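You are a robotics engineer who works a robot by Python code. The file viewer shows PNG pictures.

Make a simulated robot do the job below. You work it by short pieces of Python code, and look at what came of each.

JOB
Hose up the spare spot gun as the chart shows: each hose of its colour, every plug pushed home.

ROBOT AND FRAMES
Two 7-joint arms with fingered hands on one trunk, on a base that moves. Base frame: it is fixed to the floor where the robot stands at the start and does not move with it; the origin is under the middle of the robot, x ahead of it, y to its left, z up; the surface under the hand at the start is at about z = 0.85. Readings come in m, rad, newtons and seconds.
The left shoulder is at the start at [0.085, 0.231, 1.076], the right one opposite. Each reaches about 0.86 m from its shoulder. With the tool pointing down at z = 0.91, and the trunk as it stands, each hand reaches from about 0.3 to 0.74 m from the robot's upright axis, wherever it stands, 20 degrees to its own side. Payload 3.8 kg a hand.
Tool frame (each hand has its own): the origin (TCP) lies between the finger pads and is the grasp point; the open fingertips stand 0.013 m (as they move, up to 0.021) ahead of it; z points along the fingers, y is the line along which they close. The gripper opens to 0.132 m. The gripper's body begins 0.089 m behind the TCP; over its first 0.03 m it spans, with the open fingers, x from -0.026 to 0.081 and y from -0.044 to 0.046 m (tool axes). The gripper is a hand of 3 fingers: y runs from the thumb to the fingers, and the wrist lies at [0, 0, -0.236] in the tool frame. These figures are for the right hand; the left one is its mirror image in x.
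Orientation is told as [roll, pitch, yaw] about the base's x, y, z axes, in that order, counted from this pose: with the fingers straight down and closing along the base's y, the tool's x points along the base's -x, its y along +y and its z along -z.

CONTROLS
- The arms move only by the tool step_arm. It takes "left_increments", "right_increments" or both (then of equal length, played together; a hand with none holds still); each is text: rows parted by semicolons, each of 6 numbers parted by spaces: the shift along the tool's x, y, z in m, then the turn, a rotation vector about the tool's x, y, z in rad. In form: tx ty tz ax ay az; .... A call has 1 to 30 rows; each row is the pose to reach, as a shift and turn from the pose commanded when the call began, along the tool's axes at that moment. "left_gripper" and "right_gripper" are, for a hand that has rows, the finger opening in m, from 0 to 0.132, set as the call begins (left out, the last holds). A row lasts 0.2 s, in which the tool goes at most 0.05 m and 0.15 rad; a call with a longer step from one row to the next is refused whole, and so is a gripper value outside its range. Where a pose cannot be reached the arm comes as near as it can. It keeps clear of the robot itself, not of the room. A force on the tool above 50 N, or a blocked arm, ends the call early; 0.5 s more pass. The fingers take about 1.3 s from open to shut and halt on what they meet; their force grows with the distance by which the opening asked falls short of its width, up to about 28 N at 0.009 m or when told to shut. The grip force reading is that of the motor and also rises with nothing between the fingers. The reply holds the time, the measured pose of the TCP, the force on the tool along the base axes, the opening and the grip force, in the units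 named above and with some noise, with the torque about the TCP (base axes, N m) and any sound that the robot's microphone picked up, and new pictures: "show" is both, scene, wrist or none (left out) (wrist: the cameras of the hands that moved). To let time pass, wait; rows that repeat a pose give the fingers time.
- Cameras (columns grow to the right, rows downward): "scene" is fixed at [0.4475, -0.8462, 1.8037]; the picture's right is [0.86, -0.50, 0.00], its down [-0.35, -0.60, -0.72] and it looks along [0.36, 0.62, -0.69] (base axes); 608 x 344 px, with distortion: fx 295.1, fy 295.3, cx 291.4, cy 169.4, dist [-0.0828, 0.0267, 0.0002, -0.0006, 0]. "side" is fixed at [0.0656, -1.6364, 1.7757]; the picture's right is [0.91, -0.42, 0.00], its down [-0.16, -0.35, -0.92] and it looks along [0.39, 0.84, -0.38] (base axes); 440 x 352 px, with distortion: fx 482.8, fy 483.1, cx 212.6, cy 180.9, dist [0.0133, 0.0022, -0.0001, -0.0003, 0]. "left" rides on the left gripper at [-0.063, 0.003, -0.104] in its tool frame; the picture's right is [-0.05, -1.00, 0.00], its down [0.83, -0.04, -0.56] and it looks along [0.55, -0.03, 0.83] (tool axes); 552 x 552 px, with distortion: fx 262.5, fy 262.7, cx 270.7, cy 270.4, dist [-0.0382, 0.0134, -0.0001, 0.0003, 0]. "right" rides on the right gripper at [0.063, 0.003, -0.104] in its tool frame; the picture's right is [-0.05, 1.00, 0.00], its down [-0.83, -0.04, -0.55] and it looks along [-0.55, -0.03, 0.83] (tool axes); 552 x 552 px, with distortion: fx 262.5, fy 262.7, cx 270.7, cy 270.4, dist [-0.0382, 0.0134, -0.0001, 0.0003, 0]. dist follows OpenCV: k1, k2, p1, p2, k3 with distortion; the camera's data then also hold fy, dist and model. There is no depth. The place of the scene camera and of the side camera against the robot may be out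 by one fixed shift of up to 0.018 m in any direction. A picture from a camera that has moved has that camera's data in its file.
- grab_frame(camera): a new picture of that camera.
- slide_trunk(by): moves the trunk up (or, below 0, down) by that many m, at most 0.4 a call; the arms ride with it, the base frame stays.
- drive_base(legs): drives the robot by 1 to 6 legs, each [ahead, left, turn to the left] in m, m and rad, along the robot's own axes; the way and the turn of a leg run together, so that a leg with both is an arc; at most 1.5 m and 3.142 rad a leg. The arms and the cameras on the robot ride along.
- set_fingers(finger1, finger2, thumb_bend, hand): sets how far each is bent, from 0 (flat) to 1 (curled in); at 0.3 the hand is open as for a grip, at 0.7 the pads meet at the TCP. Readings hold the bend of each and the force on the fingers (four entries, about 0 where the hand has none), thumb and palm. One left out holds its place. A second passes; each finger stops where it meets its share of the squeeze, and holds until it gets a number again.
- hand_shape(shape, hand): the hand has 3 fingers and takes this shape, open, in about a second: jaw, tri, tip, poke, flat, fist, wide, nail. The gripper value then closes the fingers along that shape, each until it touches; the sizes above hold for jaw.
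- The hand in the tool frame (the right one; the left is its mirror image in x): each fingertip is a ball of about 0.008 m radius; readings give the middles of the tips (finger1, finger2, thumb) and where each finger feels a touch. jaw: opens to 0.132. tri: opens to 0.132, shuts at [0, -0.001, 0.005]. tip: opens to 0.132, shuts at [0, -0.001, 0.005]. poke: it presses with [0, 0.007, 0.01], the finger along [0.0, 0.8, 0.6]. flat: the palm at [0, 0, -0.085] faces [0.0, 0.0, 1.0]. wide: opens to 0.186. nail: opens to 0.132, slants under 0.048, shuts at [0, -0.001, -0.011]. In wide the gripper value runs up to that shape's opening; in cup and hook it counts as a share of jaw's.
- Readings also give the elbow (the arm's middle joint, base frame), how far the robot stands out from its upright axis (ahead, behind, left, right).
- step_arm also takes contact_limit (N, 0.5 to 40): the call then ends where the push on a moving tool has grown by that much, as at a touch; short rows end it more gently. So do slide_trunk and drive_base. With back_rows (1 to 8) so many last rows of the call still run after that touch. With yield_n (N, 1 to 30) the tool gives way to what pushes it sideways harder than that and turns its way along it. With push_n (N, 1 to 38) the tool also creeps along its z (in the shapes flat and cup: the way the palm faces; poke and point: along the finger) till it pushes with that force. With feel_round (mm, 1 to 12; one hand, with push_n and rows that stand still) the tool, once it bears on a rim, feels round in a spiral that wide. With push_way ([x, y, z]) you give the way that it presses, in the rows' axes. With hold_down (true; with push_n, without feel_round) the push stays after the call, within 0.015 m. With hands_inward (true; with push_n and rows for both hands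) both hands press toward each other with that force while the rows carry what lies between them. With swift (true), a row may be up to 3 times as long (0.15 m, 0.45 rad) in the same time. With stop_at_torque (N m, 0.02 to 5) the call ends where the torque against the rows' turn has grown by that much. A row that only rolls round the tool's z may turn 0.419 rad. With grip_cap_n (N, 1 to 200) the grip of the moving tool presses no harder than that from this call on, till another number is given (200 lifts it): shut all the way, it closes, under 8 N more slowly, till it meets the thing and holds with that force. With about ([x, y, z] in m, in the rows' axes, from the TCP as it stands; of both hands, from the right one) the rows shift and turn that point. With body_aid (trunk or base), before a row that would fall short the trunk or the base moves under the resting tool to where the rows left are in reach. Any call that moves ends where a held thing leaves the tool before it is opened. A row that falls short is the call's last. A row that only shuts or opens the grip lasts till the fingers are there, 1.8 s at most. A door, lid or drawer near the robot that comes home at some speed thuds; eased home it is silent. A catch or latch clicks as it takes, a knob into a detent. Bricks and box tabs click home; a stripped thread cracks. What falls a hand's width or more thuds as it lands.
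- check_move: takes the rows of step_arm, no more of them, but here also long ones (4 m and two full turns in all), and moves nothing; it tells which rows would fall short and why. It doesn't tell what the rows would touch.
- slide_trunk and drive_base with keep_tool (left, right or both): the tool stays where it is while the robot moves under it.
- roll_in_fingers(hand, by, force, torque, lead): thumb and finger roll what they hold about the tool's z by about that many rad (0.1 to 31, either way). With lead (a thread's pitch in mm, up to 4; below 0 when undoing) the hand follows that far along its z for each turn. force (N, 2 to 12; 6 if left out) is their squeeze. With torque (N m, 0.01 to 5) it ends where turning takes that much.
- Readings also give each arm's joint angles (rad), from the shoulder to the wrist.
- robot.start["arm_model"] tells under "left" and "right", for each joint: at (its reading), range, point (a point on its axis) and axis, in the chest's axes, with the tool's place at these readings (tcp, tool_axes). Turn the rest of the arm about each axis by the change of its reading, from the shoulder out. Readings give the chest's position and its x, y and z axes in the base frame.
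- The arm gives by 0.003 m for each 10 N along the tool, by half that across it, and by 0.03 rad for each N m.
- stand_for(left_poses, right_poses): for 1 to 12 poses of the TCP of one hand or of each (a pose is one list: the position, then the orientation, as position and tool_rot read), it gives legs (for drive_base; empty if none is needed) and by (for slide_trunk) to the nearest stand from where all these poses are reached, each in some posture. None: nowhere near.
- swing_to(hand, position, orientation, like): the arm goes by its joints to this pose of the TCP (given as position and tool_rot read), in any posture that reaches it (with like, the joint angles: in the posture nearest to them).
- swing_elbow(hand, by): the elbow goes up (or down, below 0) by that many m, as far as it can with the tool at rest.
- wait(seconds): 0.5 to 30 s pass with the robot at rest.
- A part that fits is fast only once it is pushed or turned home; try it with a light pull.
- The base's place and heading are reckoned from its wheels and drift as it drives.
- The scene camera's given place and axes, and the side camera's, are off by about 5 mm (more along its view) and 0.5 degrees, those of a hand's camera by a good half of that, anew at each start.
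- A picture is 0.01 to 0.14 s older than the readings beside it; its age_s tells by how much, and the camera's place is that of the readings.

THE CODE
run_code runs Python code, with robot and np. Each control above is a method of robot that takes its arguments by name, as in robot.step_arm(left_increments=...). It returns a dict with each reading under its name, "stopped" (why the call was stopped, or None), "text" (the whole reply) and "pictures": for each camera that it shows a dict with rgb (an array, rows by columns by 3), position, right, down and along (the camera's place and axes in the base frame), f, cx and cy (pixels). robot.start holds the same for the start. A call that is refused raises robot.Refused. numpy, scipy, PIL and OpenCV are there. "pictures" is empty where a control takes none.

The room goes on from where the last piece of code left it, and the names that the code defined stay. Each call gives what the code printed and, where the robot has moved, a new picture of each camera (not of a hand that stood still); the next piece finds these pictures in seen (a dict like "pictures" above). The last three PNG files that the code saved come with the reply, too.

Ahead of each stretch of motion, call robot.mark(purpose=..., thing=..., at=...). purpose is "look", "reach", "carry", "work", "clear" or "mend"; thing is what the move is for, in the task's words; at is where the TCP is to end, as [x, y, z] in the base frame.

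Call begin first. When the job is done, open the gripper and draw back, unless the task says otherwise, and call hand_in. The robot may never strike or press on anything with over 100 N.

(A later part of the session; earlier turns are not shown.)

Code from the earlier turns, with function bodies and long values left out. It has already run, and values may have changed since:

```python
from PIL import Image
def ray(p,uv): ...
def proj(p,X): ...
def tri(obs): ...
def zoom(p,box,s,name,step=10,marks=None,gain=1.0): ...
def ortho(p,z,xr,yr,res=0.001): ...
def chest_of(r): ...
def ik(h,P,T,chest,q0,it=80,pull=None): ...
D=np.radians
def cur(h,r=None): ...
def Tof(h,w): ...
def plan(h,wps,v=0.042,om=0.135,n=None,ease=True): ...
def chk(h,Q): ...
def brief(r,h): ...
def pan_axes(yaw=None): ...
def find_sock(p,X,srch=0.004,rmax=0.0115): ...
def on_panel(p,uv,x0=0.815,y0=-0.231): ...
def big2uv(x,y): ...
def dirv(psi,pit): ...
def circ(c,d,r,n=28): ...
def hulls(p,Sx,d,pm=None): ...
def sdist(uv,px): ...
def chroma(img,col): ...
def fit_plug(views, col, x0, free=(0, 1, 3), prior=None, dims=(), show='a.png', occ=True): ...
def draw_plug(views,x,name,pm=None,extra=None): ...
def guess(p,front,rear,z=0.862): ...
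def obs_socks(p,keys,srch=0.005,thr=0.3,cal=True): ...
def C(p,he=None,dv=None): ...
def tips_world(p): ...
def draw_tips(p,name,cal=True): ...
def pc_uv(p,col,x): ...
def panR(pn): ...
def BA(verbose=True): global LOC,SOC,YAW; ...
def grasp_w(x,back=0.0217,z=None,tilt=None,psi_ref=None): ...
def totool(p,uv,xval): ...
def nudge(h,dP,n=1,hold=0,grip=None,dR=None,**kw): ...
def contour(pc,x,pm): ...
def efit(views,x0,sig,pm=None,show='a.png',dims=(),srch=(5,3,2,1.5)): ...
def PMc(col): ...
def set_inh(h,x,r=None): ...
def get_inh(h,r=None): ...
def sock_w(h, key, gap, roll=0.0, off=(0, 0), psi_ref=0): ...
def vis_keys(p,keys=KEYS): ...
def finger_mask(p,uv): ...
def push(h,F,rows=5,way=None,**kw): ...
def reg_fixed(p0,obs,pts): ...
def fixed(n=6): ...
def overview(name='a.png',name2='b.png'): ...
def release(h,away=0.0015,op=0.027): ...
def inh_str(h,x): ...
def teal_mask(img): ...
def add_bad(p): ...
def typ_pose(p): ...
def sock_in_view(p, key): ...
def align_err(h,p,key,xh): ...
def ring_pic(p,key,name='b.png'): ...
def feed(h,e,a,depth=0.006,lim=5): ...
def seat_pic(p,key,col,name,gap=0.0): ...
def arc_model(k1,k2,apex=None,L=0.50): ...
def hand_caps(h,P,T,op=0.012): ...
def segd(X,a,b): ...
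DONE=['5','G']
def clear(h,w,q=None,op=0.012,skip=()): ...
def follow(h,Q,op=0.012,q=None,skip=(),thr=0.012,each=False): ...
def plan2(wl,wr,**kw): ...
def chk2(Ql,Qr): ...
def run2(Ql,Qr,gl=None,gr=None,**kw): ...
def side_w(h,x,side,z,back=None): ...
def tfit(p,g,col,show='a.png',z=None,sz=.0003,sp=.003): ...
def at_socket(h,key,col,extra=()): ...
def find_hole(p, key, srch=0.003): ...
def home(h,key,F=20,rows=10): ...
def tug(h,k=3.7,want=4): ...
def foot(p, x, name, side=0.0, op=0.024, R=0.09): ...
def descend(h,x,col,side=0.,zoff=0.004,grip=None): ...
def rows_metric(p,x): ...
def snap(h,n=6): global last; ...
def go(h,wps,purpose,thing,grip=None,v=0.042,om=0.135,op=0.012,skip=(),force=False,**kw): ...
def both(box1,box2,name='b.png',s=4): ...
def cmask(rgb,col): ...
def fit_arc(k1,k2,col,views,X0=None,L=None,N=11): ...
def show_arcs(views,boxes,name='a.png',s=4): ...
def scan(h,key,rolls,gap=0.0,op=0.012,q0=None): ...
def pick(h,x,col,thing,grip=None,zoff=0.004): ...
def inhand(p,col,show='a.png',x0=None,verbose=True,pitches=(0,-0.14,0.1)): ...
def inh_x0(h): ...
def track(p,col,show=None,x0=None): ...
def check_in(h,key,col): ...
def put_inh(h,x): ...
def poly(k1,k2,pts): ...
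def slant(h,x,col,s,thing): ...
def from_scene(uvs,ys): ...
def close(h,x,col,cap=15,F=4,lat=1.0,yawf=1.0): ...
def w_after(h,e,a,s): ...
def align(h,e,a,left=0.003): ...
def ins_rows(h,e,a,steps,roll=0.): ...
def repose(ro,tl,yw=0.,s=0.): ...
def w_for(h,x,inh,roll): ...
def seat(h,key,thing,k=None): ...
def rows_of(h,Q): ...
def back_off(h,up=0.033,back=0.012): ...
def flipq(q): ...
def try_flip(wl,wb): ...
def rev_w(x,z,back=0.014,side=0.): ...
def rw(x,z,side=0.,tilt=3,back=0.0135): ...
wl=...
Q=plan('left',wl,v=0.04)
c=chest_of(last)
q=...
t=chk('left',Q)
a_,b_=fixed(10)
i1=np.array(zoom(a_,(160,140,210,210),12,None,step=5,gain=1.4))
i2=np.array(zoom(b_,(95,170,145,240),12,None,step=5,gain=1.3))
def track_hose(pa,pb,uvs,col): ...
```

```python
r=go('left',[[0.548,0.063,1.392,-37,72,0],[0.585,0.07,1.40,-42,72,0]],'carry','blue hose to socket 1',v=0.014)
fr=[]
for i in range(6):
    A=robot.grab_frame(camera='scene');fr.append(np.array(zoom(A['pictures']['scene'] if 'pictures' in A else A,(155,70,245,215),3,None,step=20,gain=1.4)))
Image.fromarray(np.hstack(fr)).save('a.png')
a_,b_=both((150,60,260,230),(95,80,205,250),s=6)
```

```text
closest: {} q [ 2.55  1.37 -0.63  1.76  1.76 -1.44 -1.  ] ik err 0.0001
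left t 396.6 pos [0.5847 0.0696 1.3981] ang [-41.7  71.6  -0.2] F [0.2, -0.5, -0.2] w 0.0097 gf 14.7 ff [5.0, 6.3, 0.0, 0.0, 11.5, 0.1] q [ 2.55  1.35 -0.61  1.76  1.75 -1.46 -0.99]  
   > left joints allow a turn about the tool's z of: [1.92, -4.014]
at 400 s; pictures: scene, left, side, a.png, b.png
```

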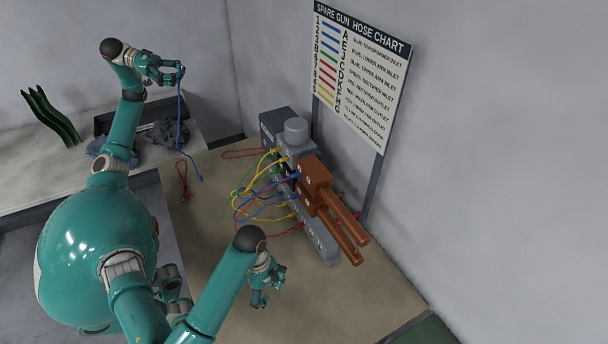

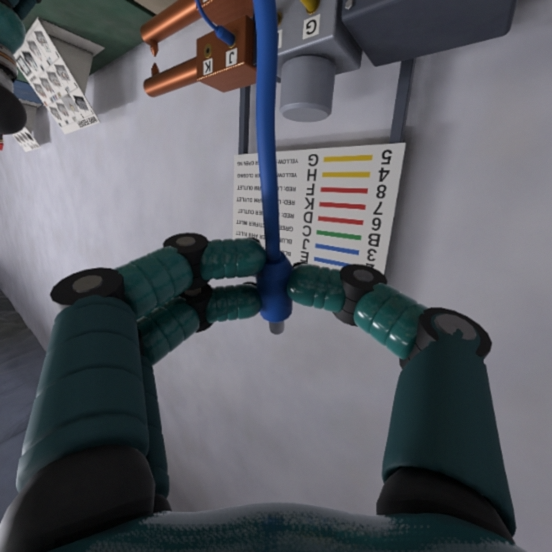

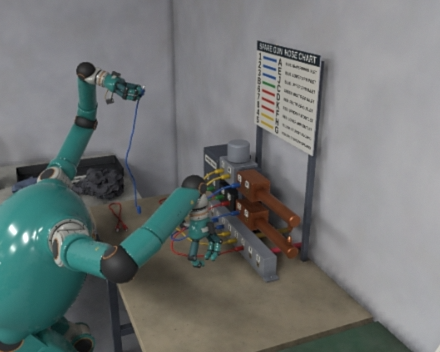

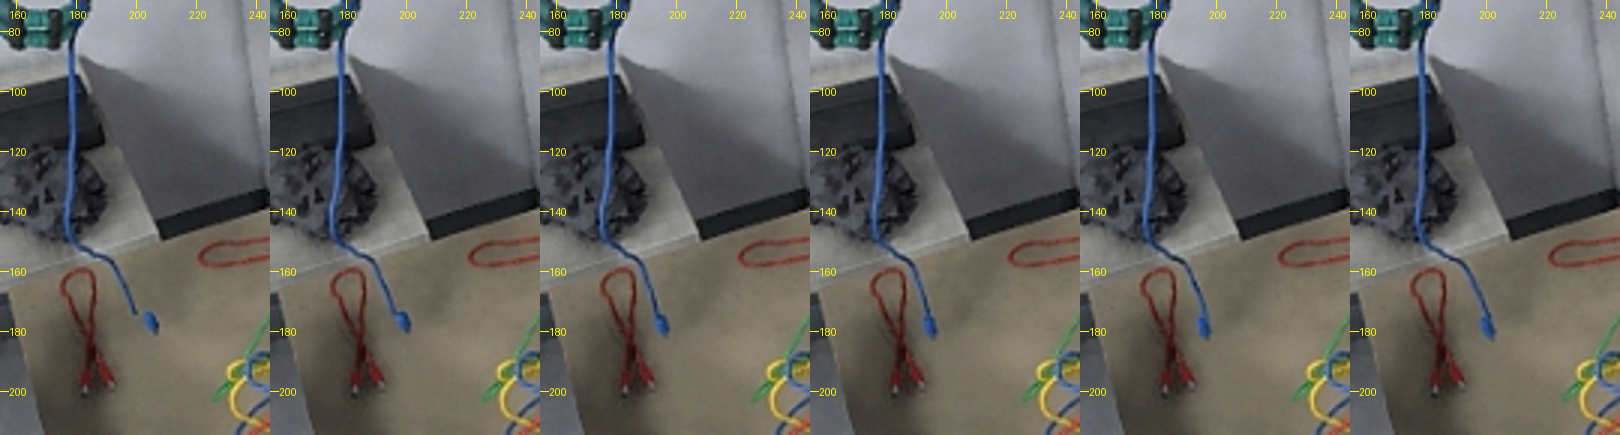

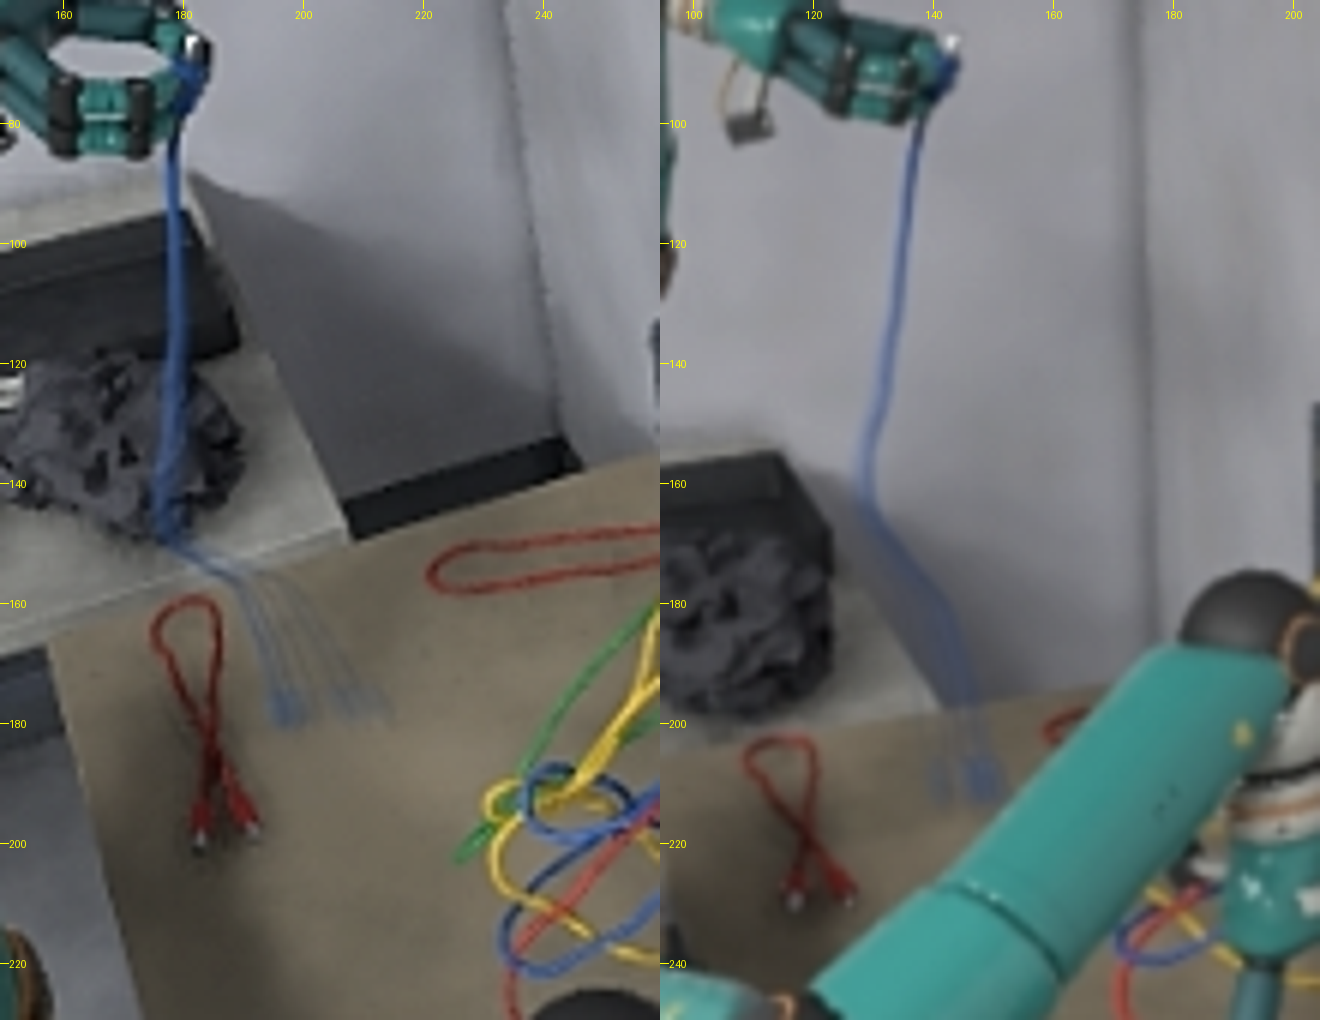

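```python
print(tri([(a_,(203,178)),(b_,(145,209))]))
put_inh('left',[0.0185,0.0032,0.0113,5,4.5])
scan('left','1',[-25,-30,-35,-40],0.0)
w1=sock_w('left','1',0.028,-33);print(w1.round(3))
wl=[[0.63,0.12,1.375,-45,70,0],[0.65,0.115,1.26,-38,53,-4],[0.69,0.095,1.11,-22,28,-15],[0.735,0.07,0.99,-12,13,-28]]
r=go('left',wl,'carry','blue hose to socket 1',v=0.028)
if r:
    a_,b_=both((150,90,330,260),(110,120,280,290),s=5)
    p=snap('left');x=inhand(p,'blue',show='a.png')
```

```text
(array([0.5655, 0.088 , 0.9361]), [array([1.8, 0.3]), array([-1.8, -0.6])])
1 -25 [  0.819   0.012   0.878  -8.857   7.814 -25.   ] e0.000 [ 1.91  0.82 -1.09  1.12  1.77 -1.36 -1.  ] {'pB': (0.017, 'palm'), 'panel': (-0.005, 'wrist')}
1 -30 [  0.819   0.011   0.878  -9.114   8.369 -30.   ] e0.000 [ 1.85  0.83 -1.01  1.13  1.79 -1.34 -1.03] {'panel': (-0.005, 'wrist')}
1 -35 [  0.819   0.01    0.879  -9.445   8.984 -35.   ] e0.000 [ 1.79  0.84 -0.93  1.13  1.82 -1.32 -1.06] {'panel': (-0.005, 'wrist')}
1 -40 [  0.819   0.01    0.88   -9.868   9.68  -40.   ] e0.000 [ 1.73  0.84 -0.85  1.13  1.84 -1.31 -1.1 ] {'panel': (-0.005, 'wrist')}
[  0.791   0.012   0.879  -9.302   8.73  -33.   ]
closest: {} q [ 1.93  1.2  -0.96  1.6   1.91 -1.4  -0.83] ik err 0.0002
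left t 406.9 pos [0.7361 0.0707 0.9917] ang [-12.4  13.3 -27.7] F [-0.2, -0.3, 0.3] w 0.0096 gf 15.0 ff [4.9, 6.4, 0.0, 0.1, 11.3, 0.1] q [ 1.94  1.2  -0.97  1.59  1.92 -1.4  -0.84]  
   > left joints allow a turn about the tool's z of: [2.094, -4.014]
in hand: ahead 0.0193 side 0.0035 up 0.0111 yaw 5.5 pitch 4.7 rms 0.12 [35]
at 407 s; pictures: scene, left, side, b.png, a.png
```

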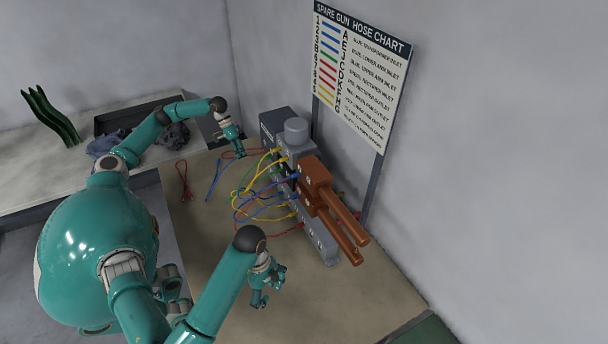

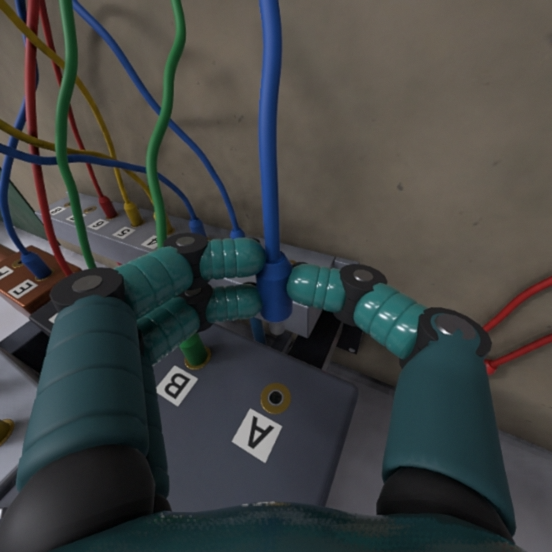

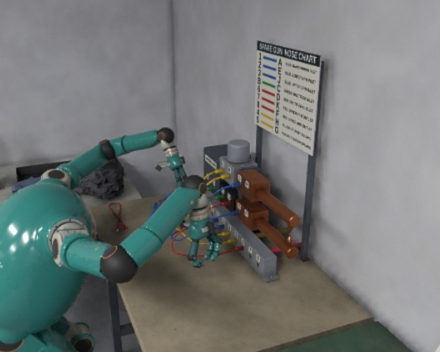

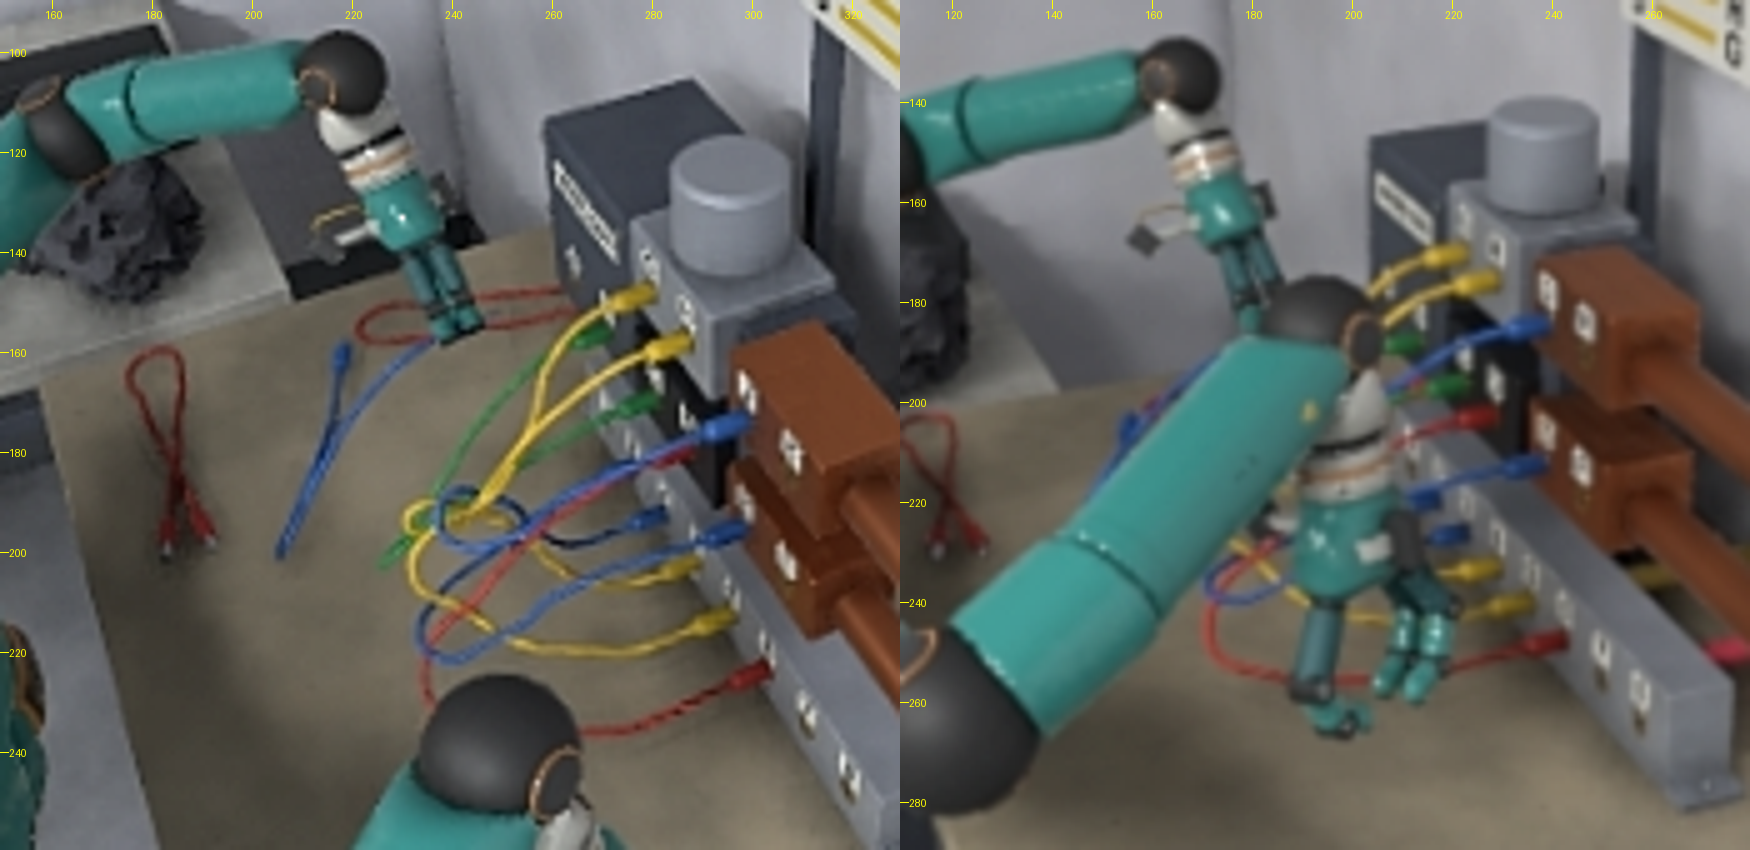

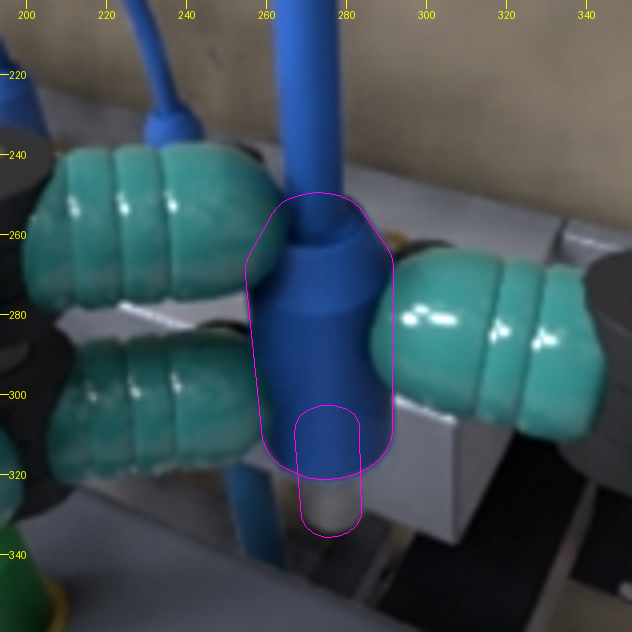

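```python
put_inh('left',[0.019,0.0035,0.0112,5.4,4.0])
w1=sock_w('left','1',0.028,-33);print(w1.round(3))
r=go('left',[[0.772,0.032,0.91,-10,10,-32],w1],'carry','blue hose to socket 1',v=0.028)
if r:
    a_,b_=both((150,90,330,260),(110,120,280,290),s=5,name='c.png')
    p,e,a=at_socket('left','1','blue')
    n=pan_axes()[0]
    print('lean now %.1f'%np.degrees(np.arcsin(cur('left')[1][:,2]@n)))
    for nm,w,h in (('C',[0,0,0,-4.1,7.5,-41.1],'left'),('B',[0,0,0,-10.4,10.5,-11.7],'left'),('E',[0,0,0,1.7,10.4,42],'right')): print(nm,'%.1f'%np.degrees(np.arcsin(Tof(h,np.array(w))[:,2]@n)))
```

```text
[  0.79    0.012   0.879  -9.783   9.493 -33.   ]
closest: {'BC': (0.01, 'prox', 2)} q [ 1.81  0.95 -1.05  1.33  1.86 -1.24 -0.96] ik err 0.0000
left t 408.5 pos [0.7918 0.0126 0.877 ] ang [ -9.7   9.2 -33.1] F [-0.8, -0.1, -0.3] w 0.0096 gf 14.9 ff [5.0, 6.1, 0.0, 0.1, 11.2, 0.1] q [ 1.82  0.94 -1.05  1.32  1.86 -1.24 -0.97]  
   > left joints allow a turn about the tool's z of: [1.92, -4.363]
in hand: ahead 0.0177 side 0.0036 up 0.0122 yaw 5.9 pitch 3.1 rms 0.18 [34]
7 [-4.2  2. ] 0.86 x | 
hole [278.2 345.3] 0.03 vs [274.1 344.6]
err [0.0126 0.0013 0.0009] [0.1226 1.2116]
lean now 5.8
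C 7.0
B 9.0
E 7.0
at 409 s; pictures: scene, left, side, c.png, a.png, b.png
```

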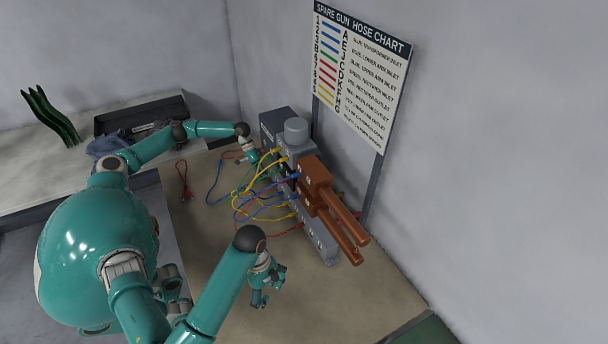

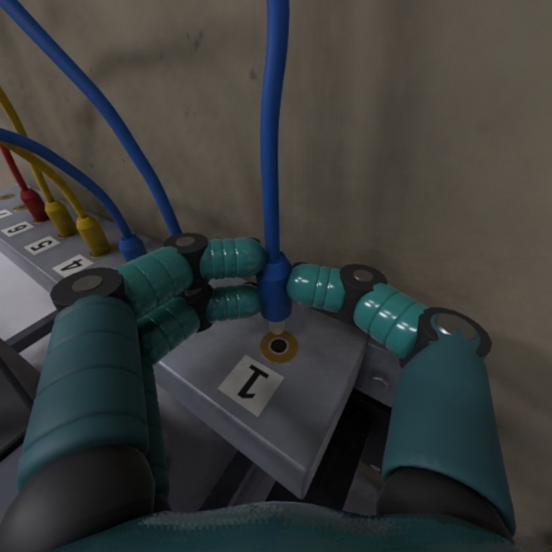

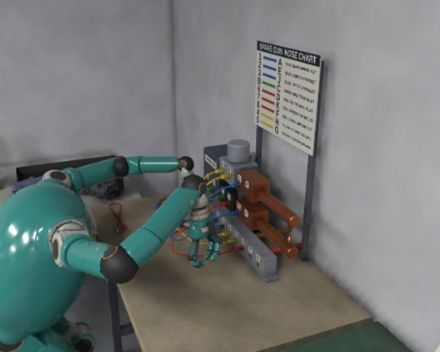

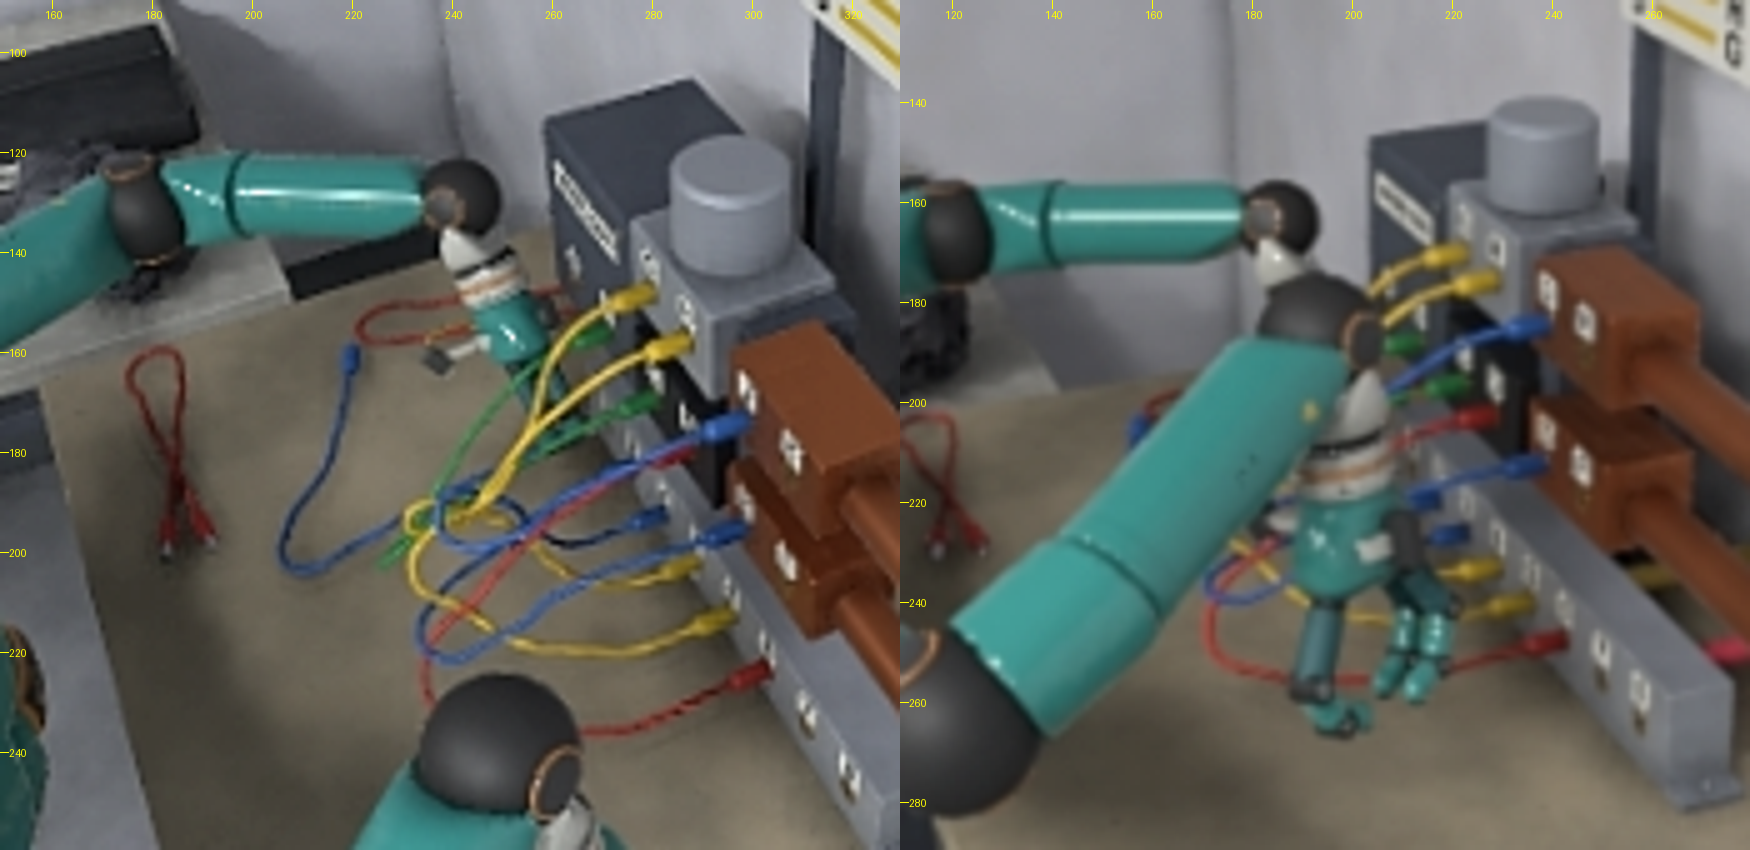

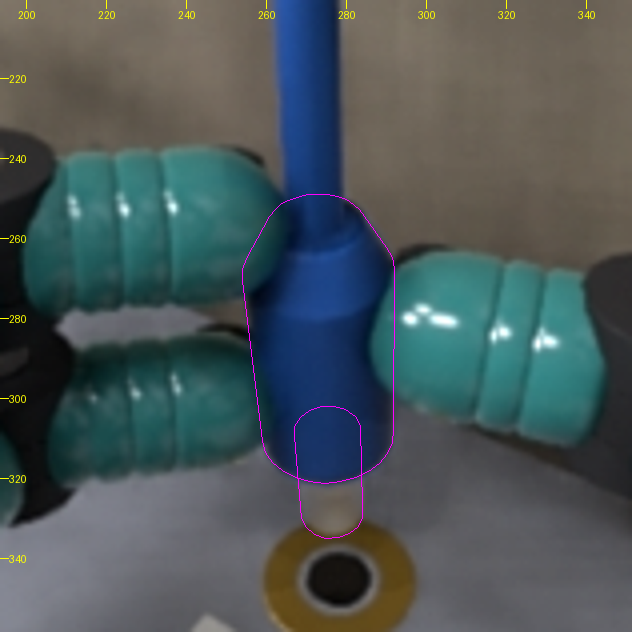

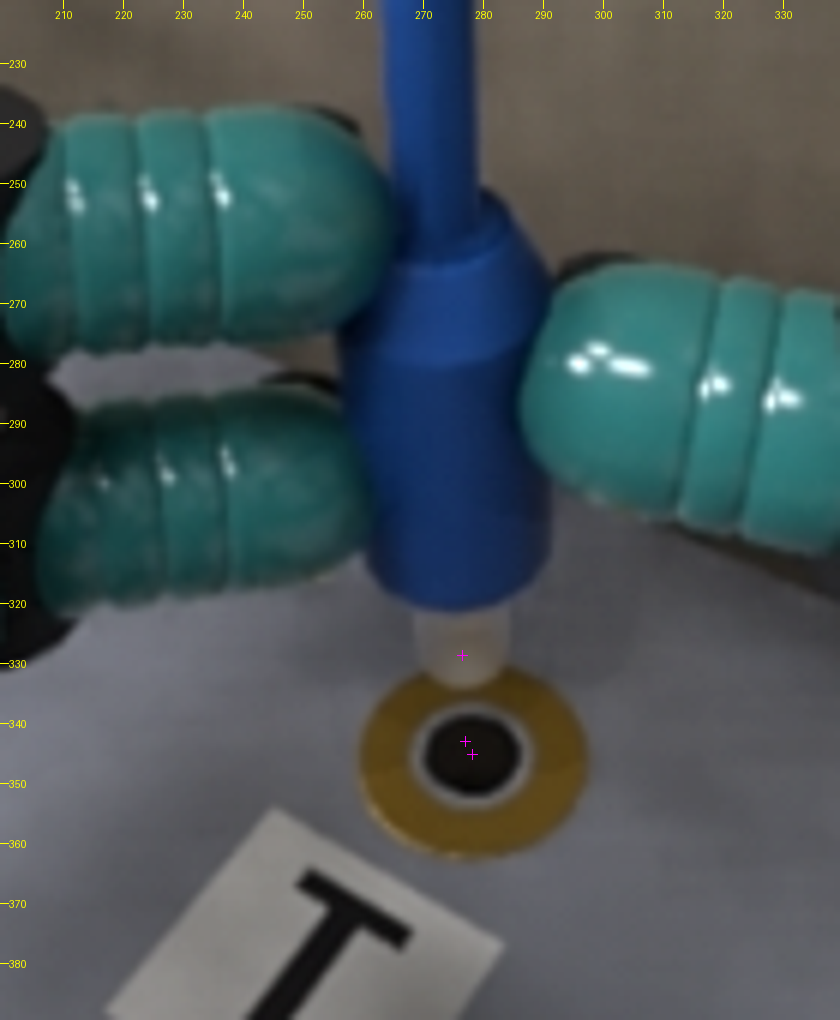

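```python
put_inh('left',[0.0185,0.0036,0.0115,5.9,2.4]);e,a=align_err('left',p,'1',get_inh('left'));print(e,a)
robot.mark(purpose='work',thing='blue hose plug into socket 1',at=[float(v) for v in sock_w('left','1',0,-33)[:3]])
r=feed('left',e,a,depth=0.0085)
p,e,a=check_in('left','1','blue')
if e[0]<-0.004 and abs(e[1])<0.0015 and abs(e[2])<0.0015 and np.abs(a).max()<4:
    ok=seat('left','1','blue',k=2.3);print(ok,DONE)
```

```text
[0.0119 0.0018 0.0017] [0.4918 1.8318]
left t 410.8 pos [0.8098 0.0133 0.8791] ang [-10.6  11.6 -32.9] F [-0.8, 0.0, -0.8] w 0.0085 gf 15.0 ff [6.0, 6.9, 0.0, 0.1, 13.3, 0.0] q [ 1.83  0.92 -1.04  1.26  1.84 -1.23 -1.01] STOP stopped in row 6 (left hand): the force on the tool changed by as much as was asked; the commanded pose now lies on the row's line, as far along as the tool got
   > left joints allow a turn about the tool's z of: [1.92, -4.363]
   > stopped in row 6 (left hand): the force on the tool changed by as much as was asked; the commanded pose now lies on the row's line, as far along as the tool got
in hand: ahead 0.0185 side 0.0038 up 0.0112 yaw 6.4 pitch 2.6 rms 0.34 [36]
ring [277.2 318.4] 0.1 err [-0.0057 -0.001  -0.0011] [-0.4113 -0.07  ]
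left t 412.9 pos [0.8212 0.0126 0.8782] ang [-10.6  11.5 -32.8] F [-19.0, 3.4, -0.2] w 0.0085 gf 14.8 ff [9.3, 7.5, 0.0, 0.0, 15.2, 0.0] q [ 1.84  0.87 -1.04  1.16  1.85 -1.26 -1.06]  
   > left joints allow a turn about the tool's z of: [1.92, -4.189]
   > heard: snap
[-10.45, 1.75, -0.62] [-0.04, -0.16, 0.11] [[-0.0091, 0.0062, -0.0083], [0.0096, 0.0059, -0.0085], [0.0007, -0.0079, -0.0092]]
left t 413.6 pos [0.8195 0.0117 0.8786] ang [-10.6  11.8 -32.9] F [1.7, -0.1, -2.0] w 0.008 gf 14.7 ff [5.3, 7.0, 0.0, 0.1, 12.9, 0.0] q [ 1.83  0.89 -1.03  1.2   1.84 -1.24 -1.04]  
   > left joints allow a turn about the tool's z of: [1.92, -4.189]
pull 1.7 N
left t 414.1 pos [0.8192 0.0119 0.8787] ang [-10.6  11.8 -33. ] F [5.0, -1.4, -1.3] w 0.0078 gf 15.0 ff [4.7, 6.8, 0.1, 0.1, 12.4, 0.1] q [ 1.83  0.89 -1.03  1.2   1.84 -1.24 -1.03]  
   > left joints allow a turn about the tool's z of: [1.92, -4.189]
pull 5.1 N
left t 416.1 pos [0.8193 0.0119 0.8787] ang [-10.5  11.7 -32.8] F [-0.9, 0.7, 0.1] w 0.0239 gf 0.1 ff [0.0, 0.0, 0.0, 0.1, 0.0, 0.0] q [ 1.83  0.89 -1.03  1.19  1.84 -1.25 -1.04]  
   > left joints allow a turn about the tool's z of: [1.92, -4.189]
True ['5', 'G', '6', 'D', '4', 'H', 'J', '3', 'E', '2', 'C', 'B', '1']
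at 416 s; pictures: scene, left, side, a.png, b.png
```

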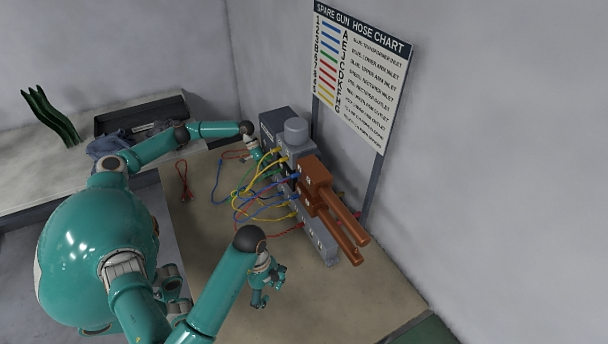

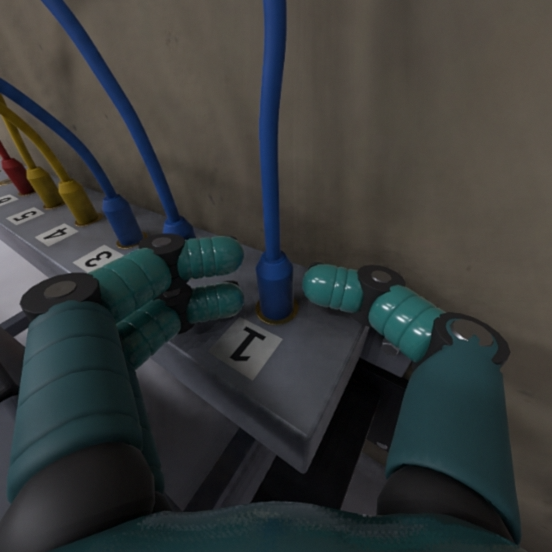

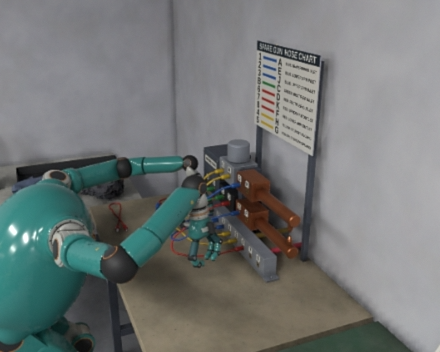

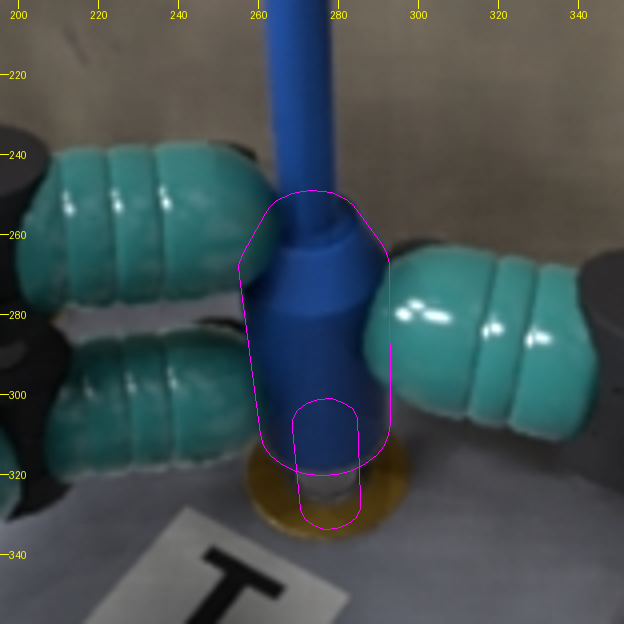

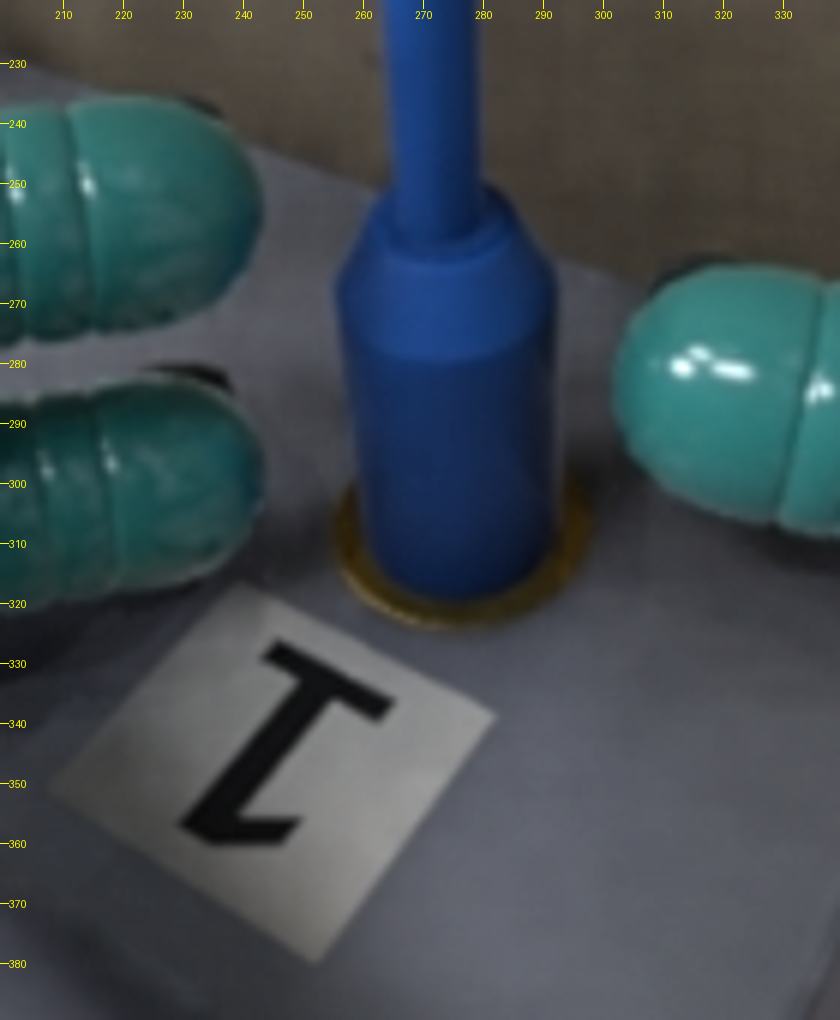

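```python
a_,b_=fixed(10)
zoom(a_,(195,140,265,210),13,'a.png',step=5,gain=1.4)
a2=dict(a_);a2['rgb']=np.clip(a_['rgb']*1.4,0,255).astype(np.uint8);ortho(a2,0.858,(0.38,0.98),(-0.1,0.42),res=0.0006).save('b.png')
```

```text
at 416 s; pictures: a.png, b.png
```

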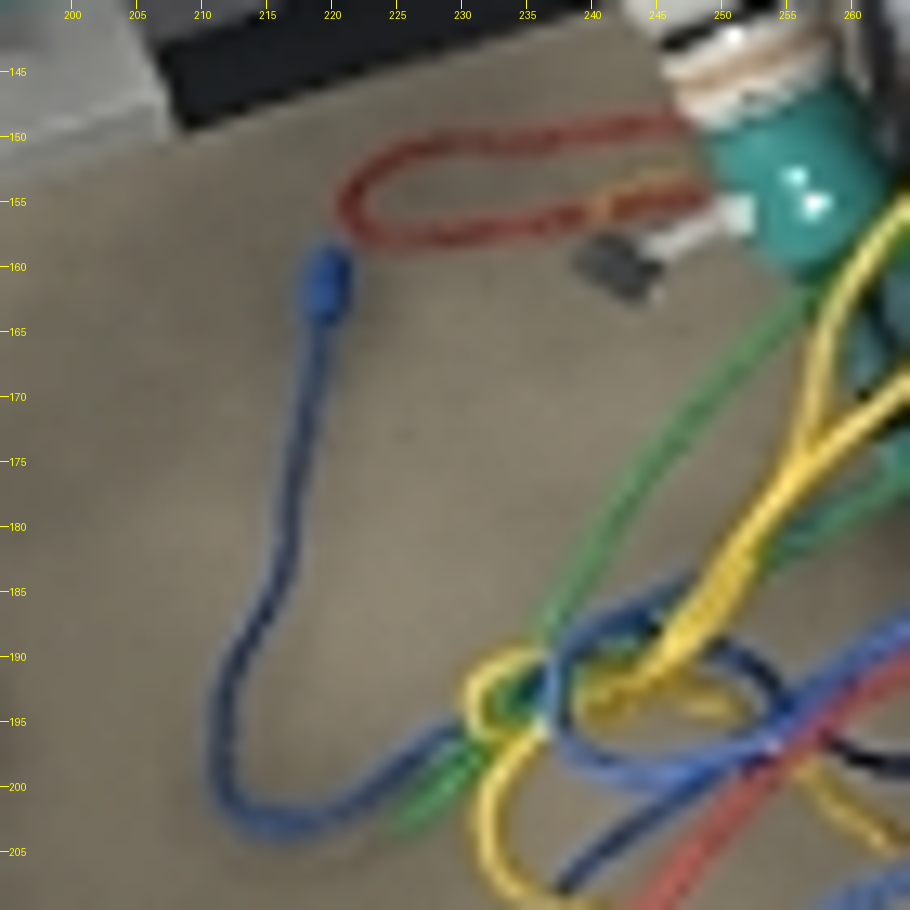

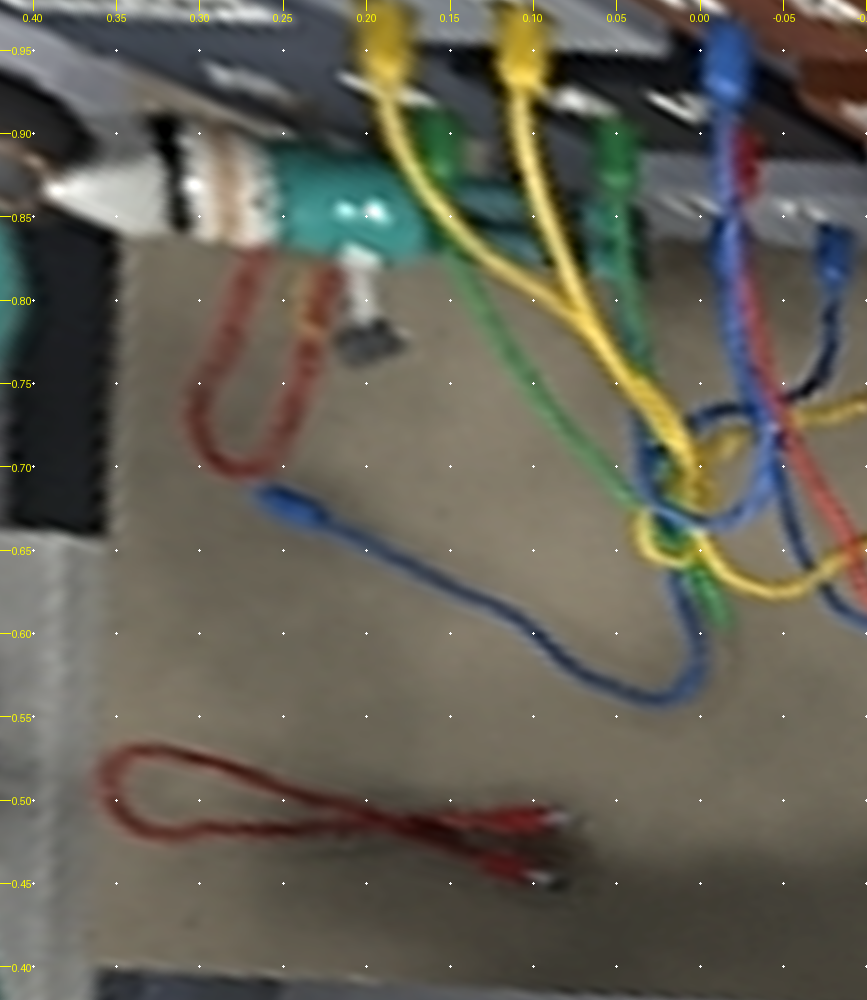

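```python
g=guess(a_,(219.8,159.3),(219.3,164.5),0.862);g[3]=D(65);print(g[:3].round(4))
b0=back_off('left',0.026,0.016)
hv=side_w('left',g,0,0.905);print(hv.round(3))
r=go('left',[b0,[0.755,0.085,0.925,5,11,-24],[0.70,0.185,0.93,42,10,-6],hv],'reach','blue hose free plug',op=0.024,skip=('1',))
if r:
    p=snap('left');x=tfit(p,g,'blue',show='a.png',sz=0.0007,sp=0.05);print(x[:3].round(4),np.degrees(x[3:]).round(1),efit.rms,efit.n);foot(p,x,'c.png')
```

```text
[0.6805 0.2536 0.862 ]
[ 0.673  0.237  0.905 65.    10.     0.   ]
closest: {} q [ 1.99  1.4  -1.24  1.88  1.63 -1.71  0.5 ] ik err 0.0001
left t 419.2 pos [0.6701 0.2382 0.906 ] ang [65.   9.6  0.1] F [0.3, 0.0, 1.0] w 0.0239 gf 0.0 ff [0.0, 0.0, 0.0, 0.0, 0.0, 0.0] q [ 1.96  1.4  -1.22  1.89  1.63 -1.71  0.5 ]  
   > left joints allow a turn about the tool's z of: [3.491, -2.443]
[0.682  0.2555 0.8599] [61.6  2.9] 0.1546428050318535 [65]
at 419 s; pictures: scene, left, side, a.png, c.png
```

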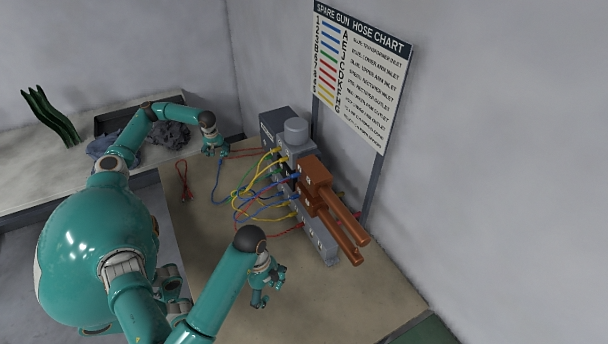

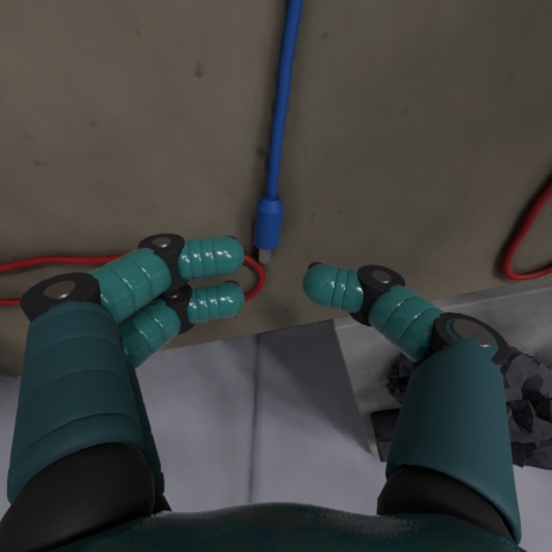

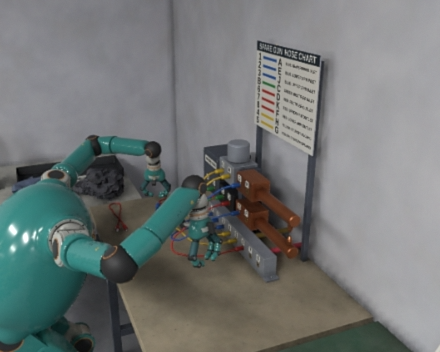

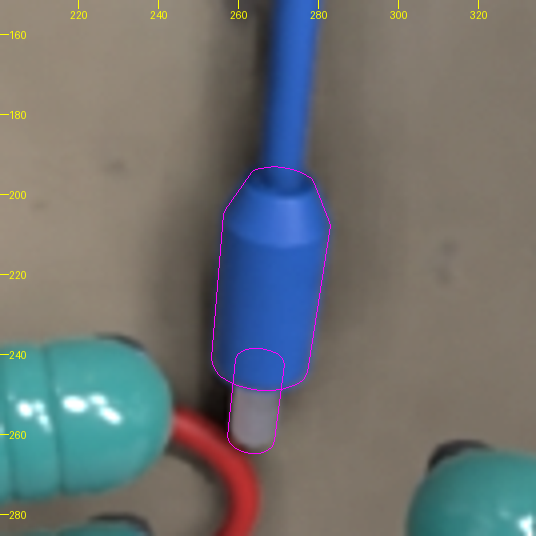

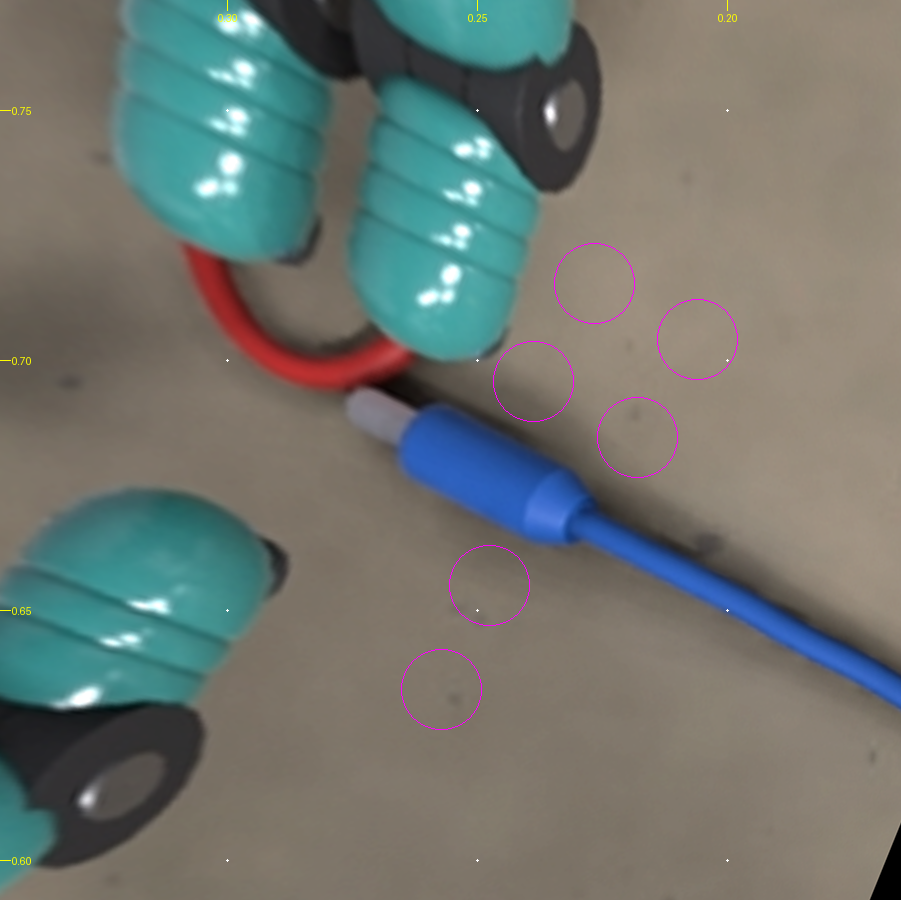

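```python
x,p=pick('left',x,'blue','blue hose free plug')
```

```text
left t 420.6 pos [0.6732 0.2408 0.8521] ang [61.7 10.2  0.1] F [0.0, 0.7, 0.2] w 0.0239 gf 0.0 ff [0.0, 0.1, 0.1, 0.1, 0.1, 0.0] q [ 1.86  1.4  -1.24  1.92  1.53 -1.61  0.46]  
   > left joints allow a turn about the tool's z of: [3.316, -2.443]
ahead 0.0152 side 0.0002 up 0.0072 yaw 0.9 pitch 0.6 0.25257584266102523 [65]
left t 421.9 pos [0.6716 0.2384 0.8472] ang [62.7 10.1 -0.2] F [1.0, -0.1, 4.3] w 0.0247 gf 0.1 ff [4.6, 0.1, 0.0, 0.0, 0.0, 0.0] q [ 1.85  1.39 -1.25  1.92  1.53 -1.6   0.49]  
   > left joints allow a turn about the tool's z of: [3.491, -2.443]
[[-0.0166, 0.0141, -0.004], None, None]
left t 423.6 pos [0.6717 0.2386 0.8483] ang [62.7 10.1 -0.1] F [-0.1, -0.1, 2.8] w 0.0099 gf 15.0 ff [5.8, 7.8, 0.1, 0.0, 12.6, 0.0] q [ 1.85  1.39 -1.25  1.92  1.53 -1.6   0.49]  
   > left joints allow a turn about the tool's z of: [3.491, -2.443]
z 0.8494 [[-0.011, 0.0068, -0.0086], [0.0107, 0.0073, -0.0105], [-0.0001, -0.0081, -0.0108]] [[-0.0122, 0.0114, -0.0119], [0.0121, 0.0123, -0.0109], [-0.0003, -0.0131, -0.0134]]
in hand: ahead 0.0198 side 0.0027 up 0.0117 yaw 4.1 pitch 1.1 rms 0.24 [37]
rows [323.4 285.5 268.8]
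at 424 s; pictures: scene, left, side, a.png, b.png
```

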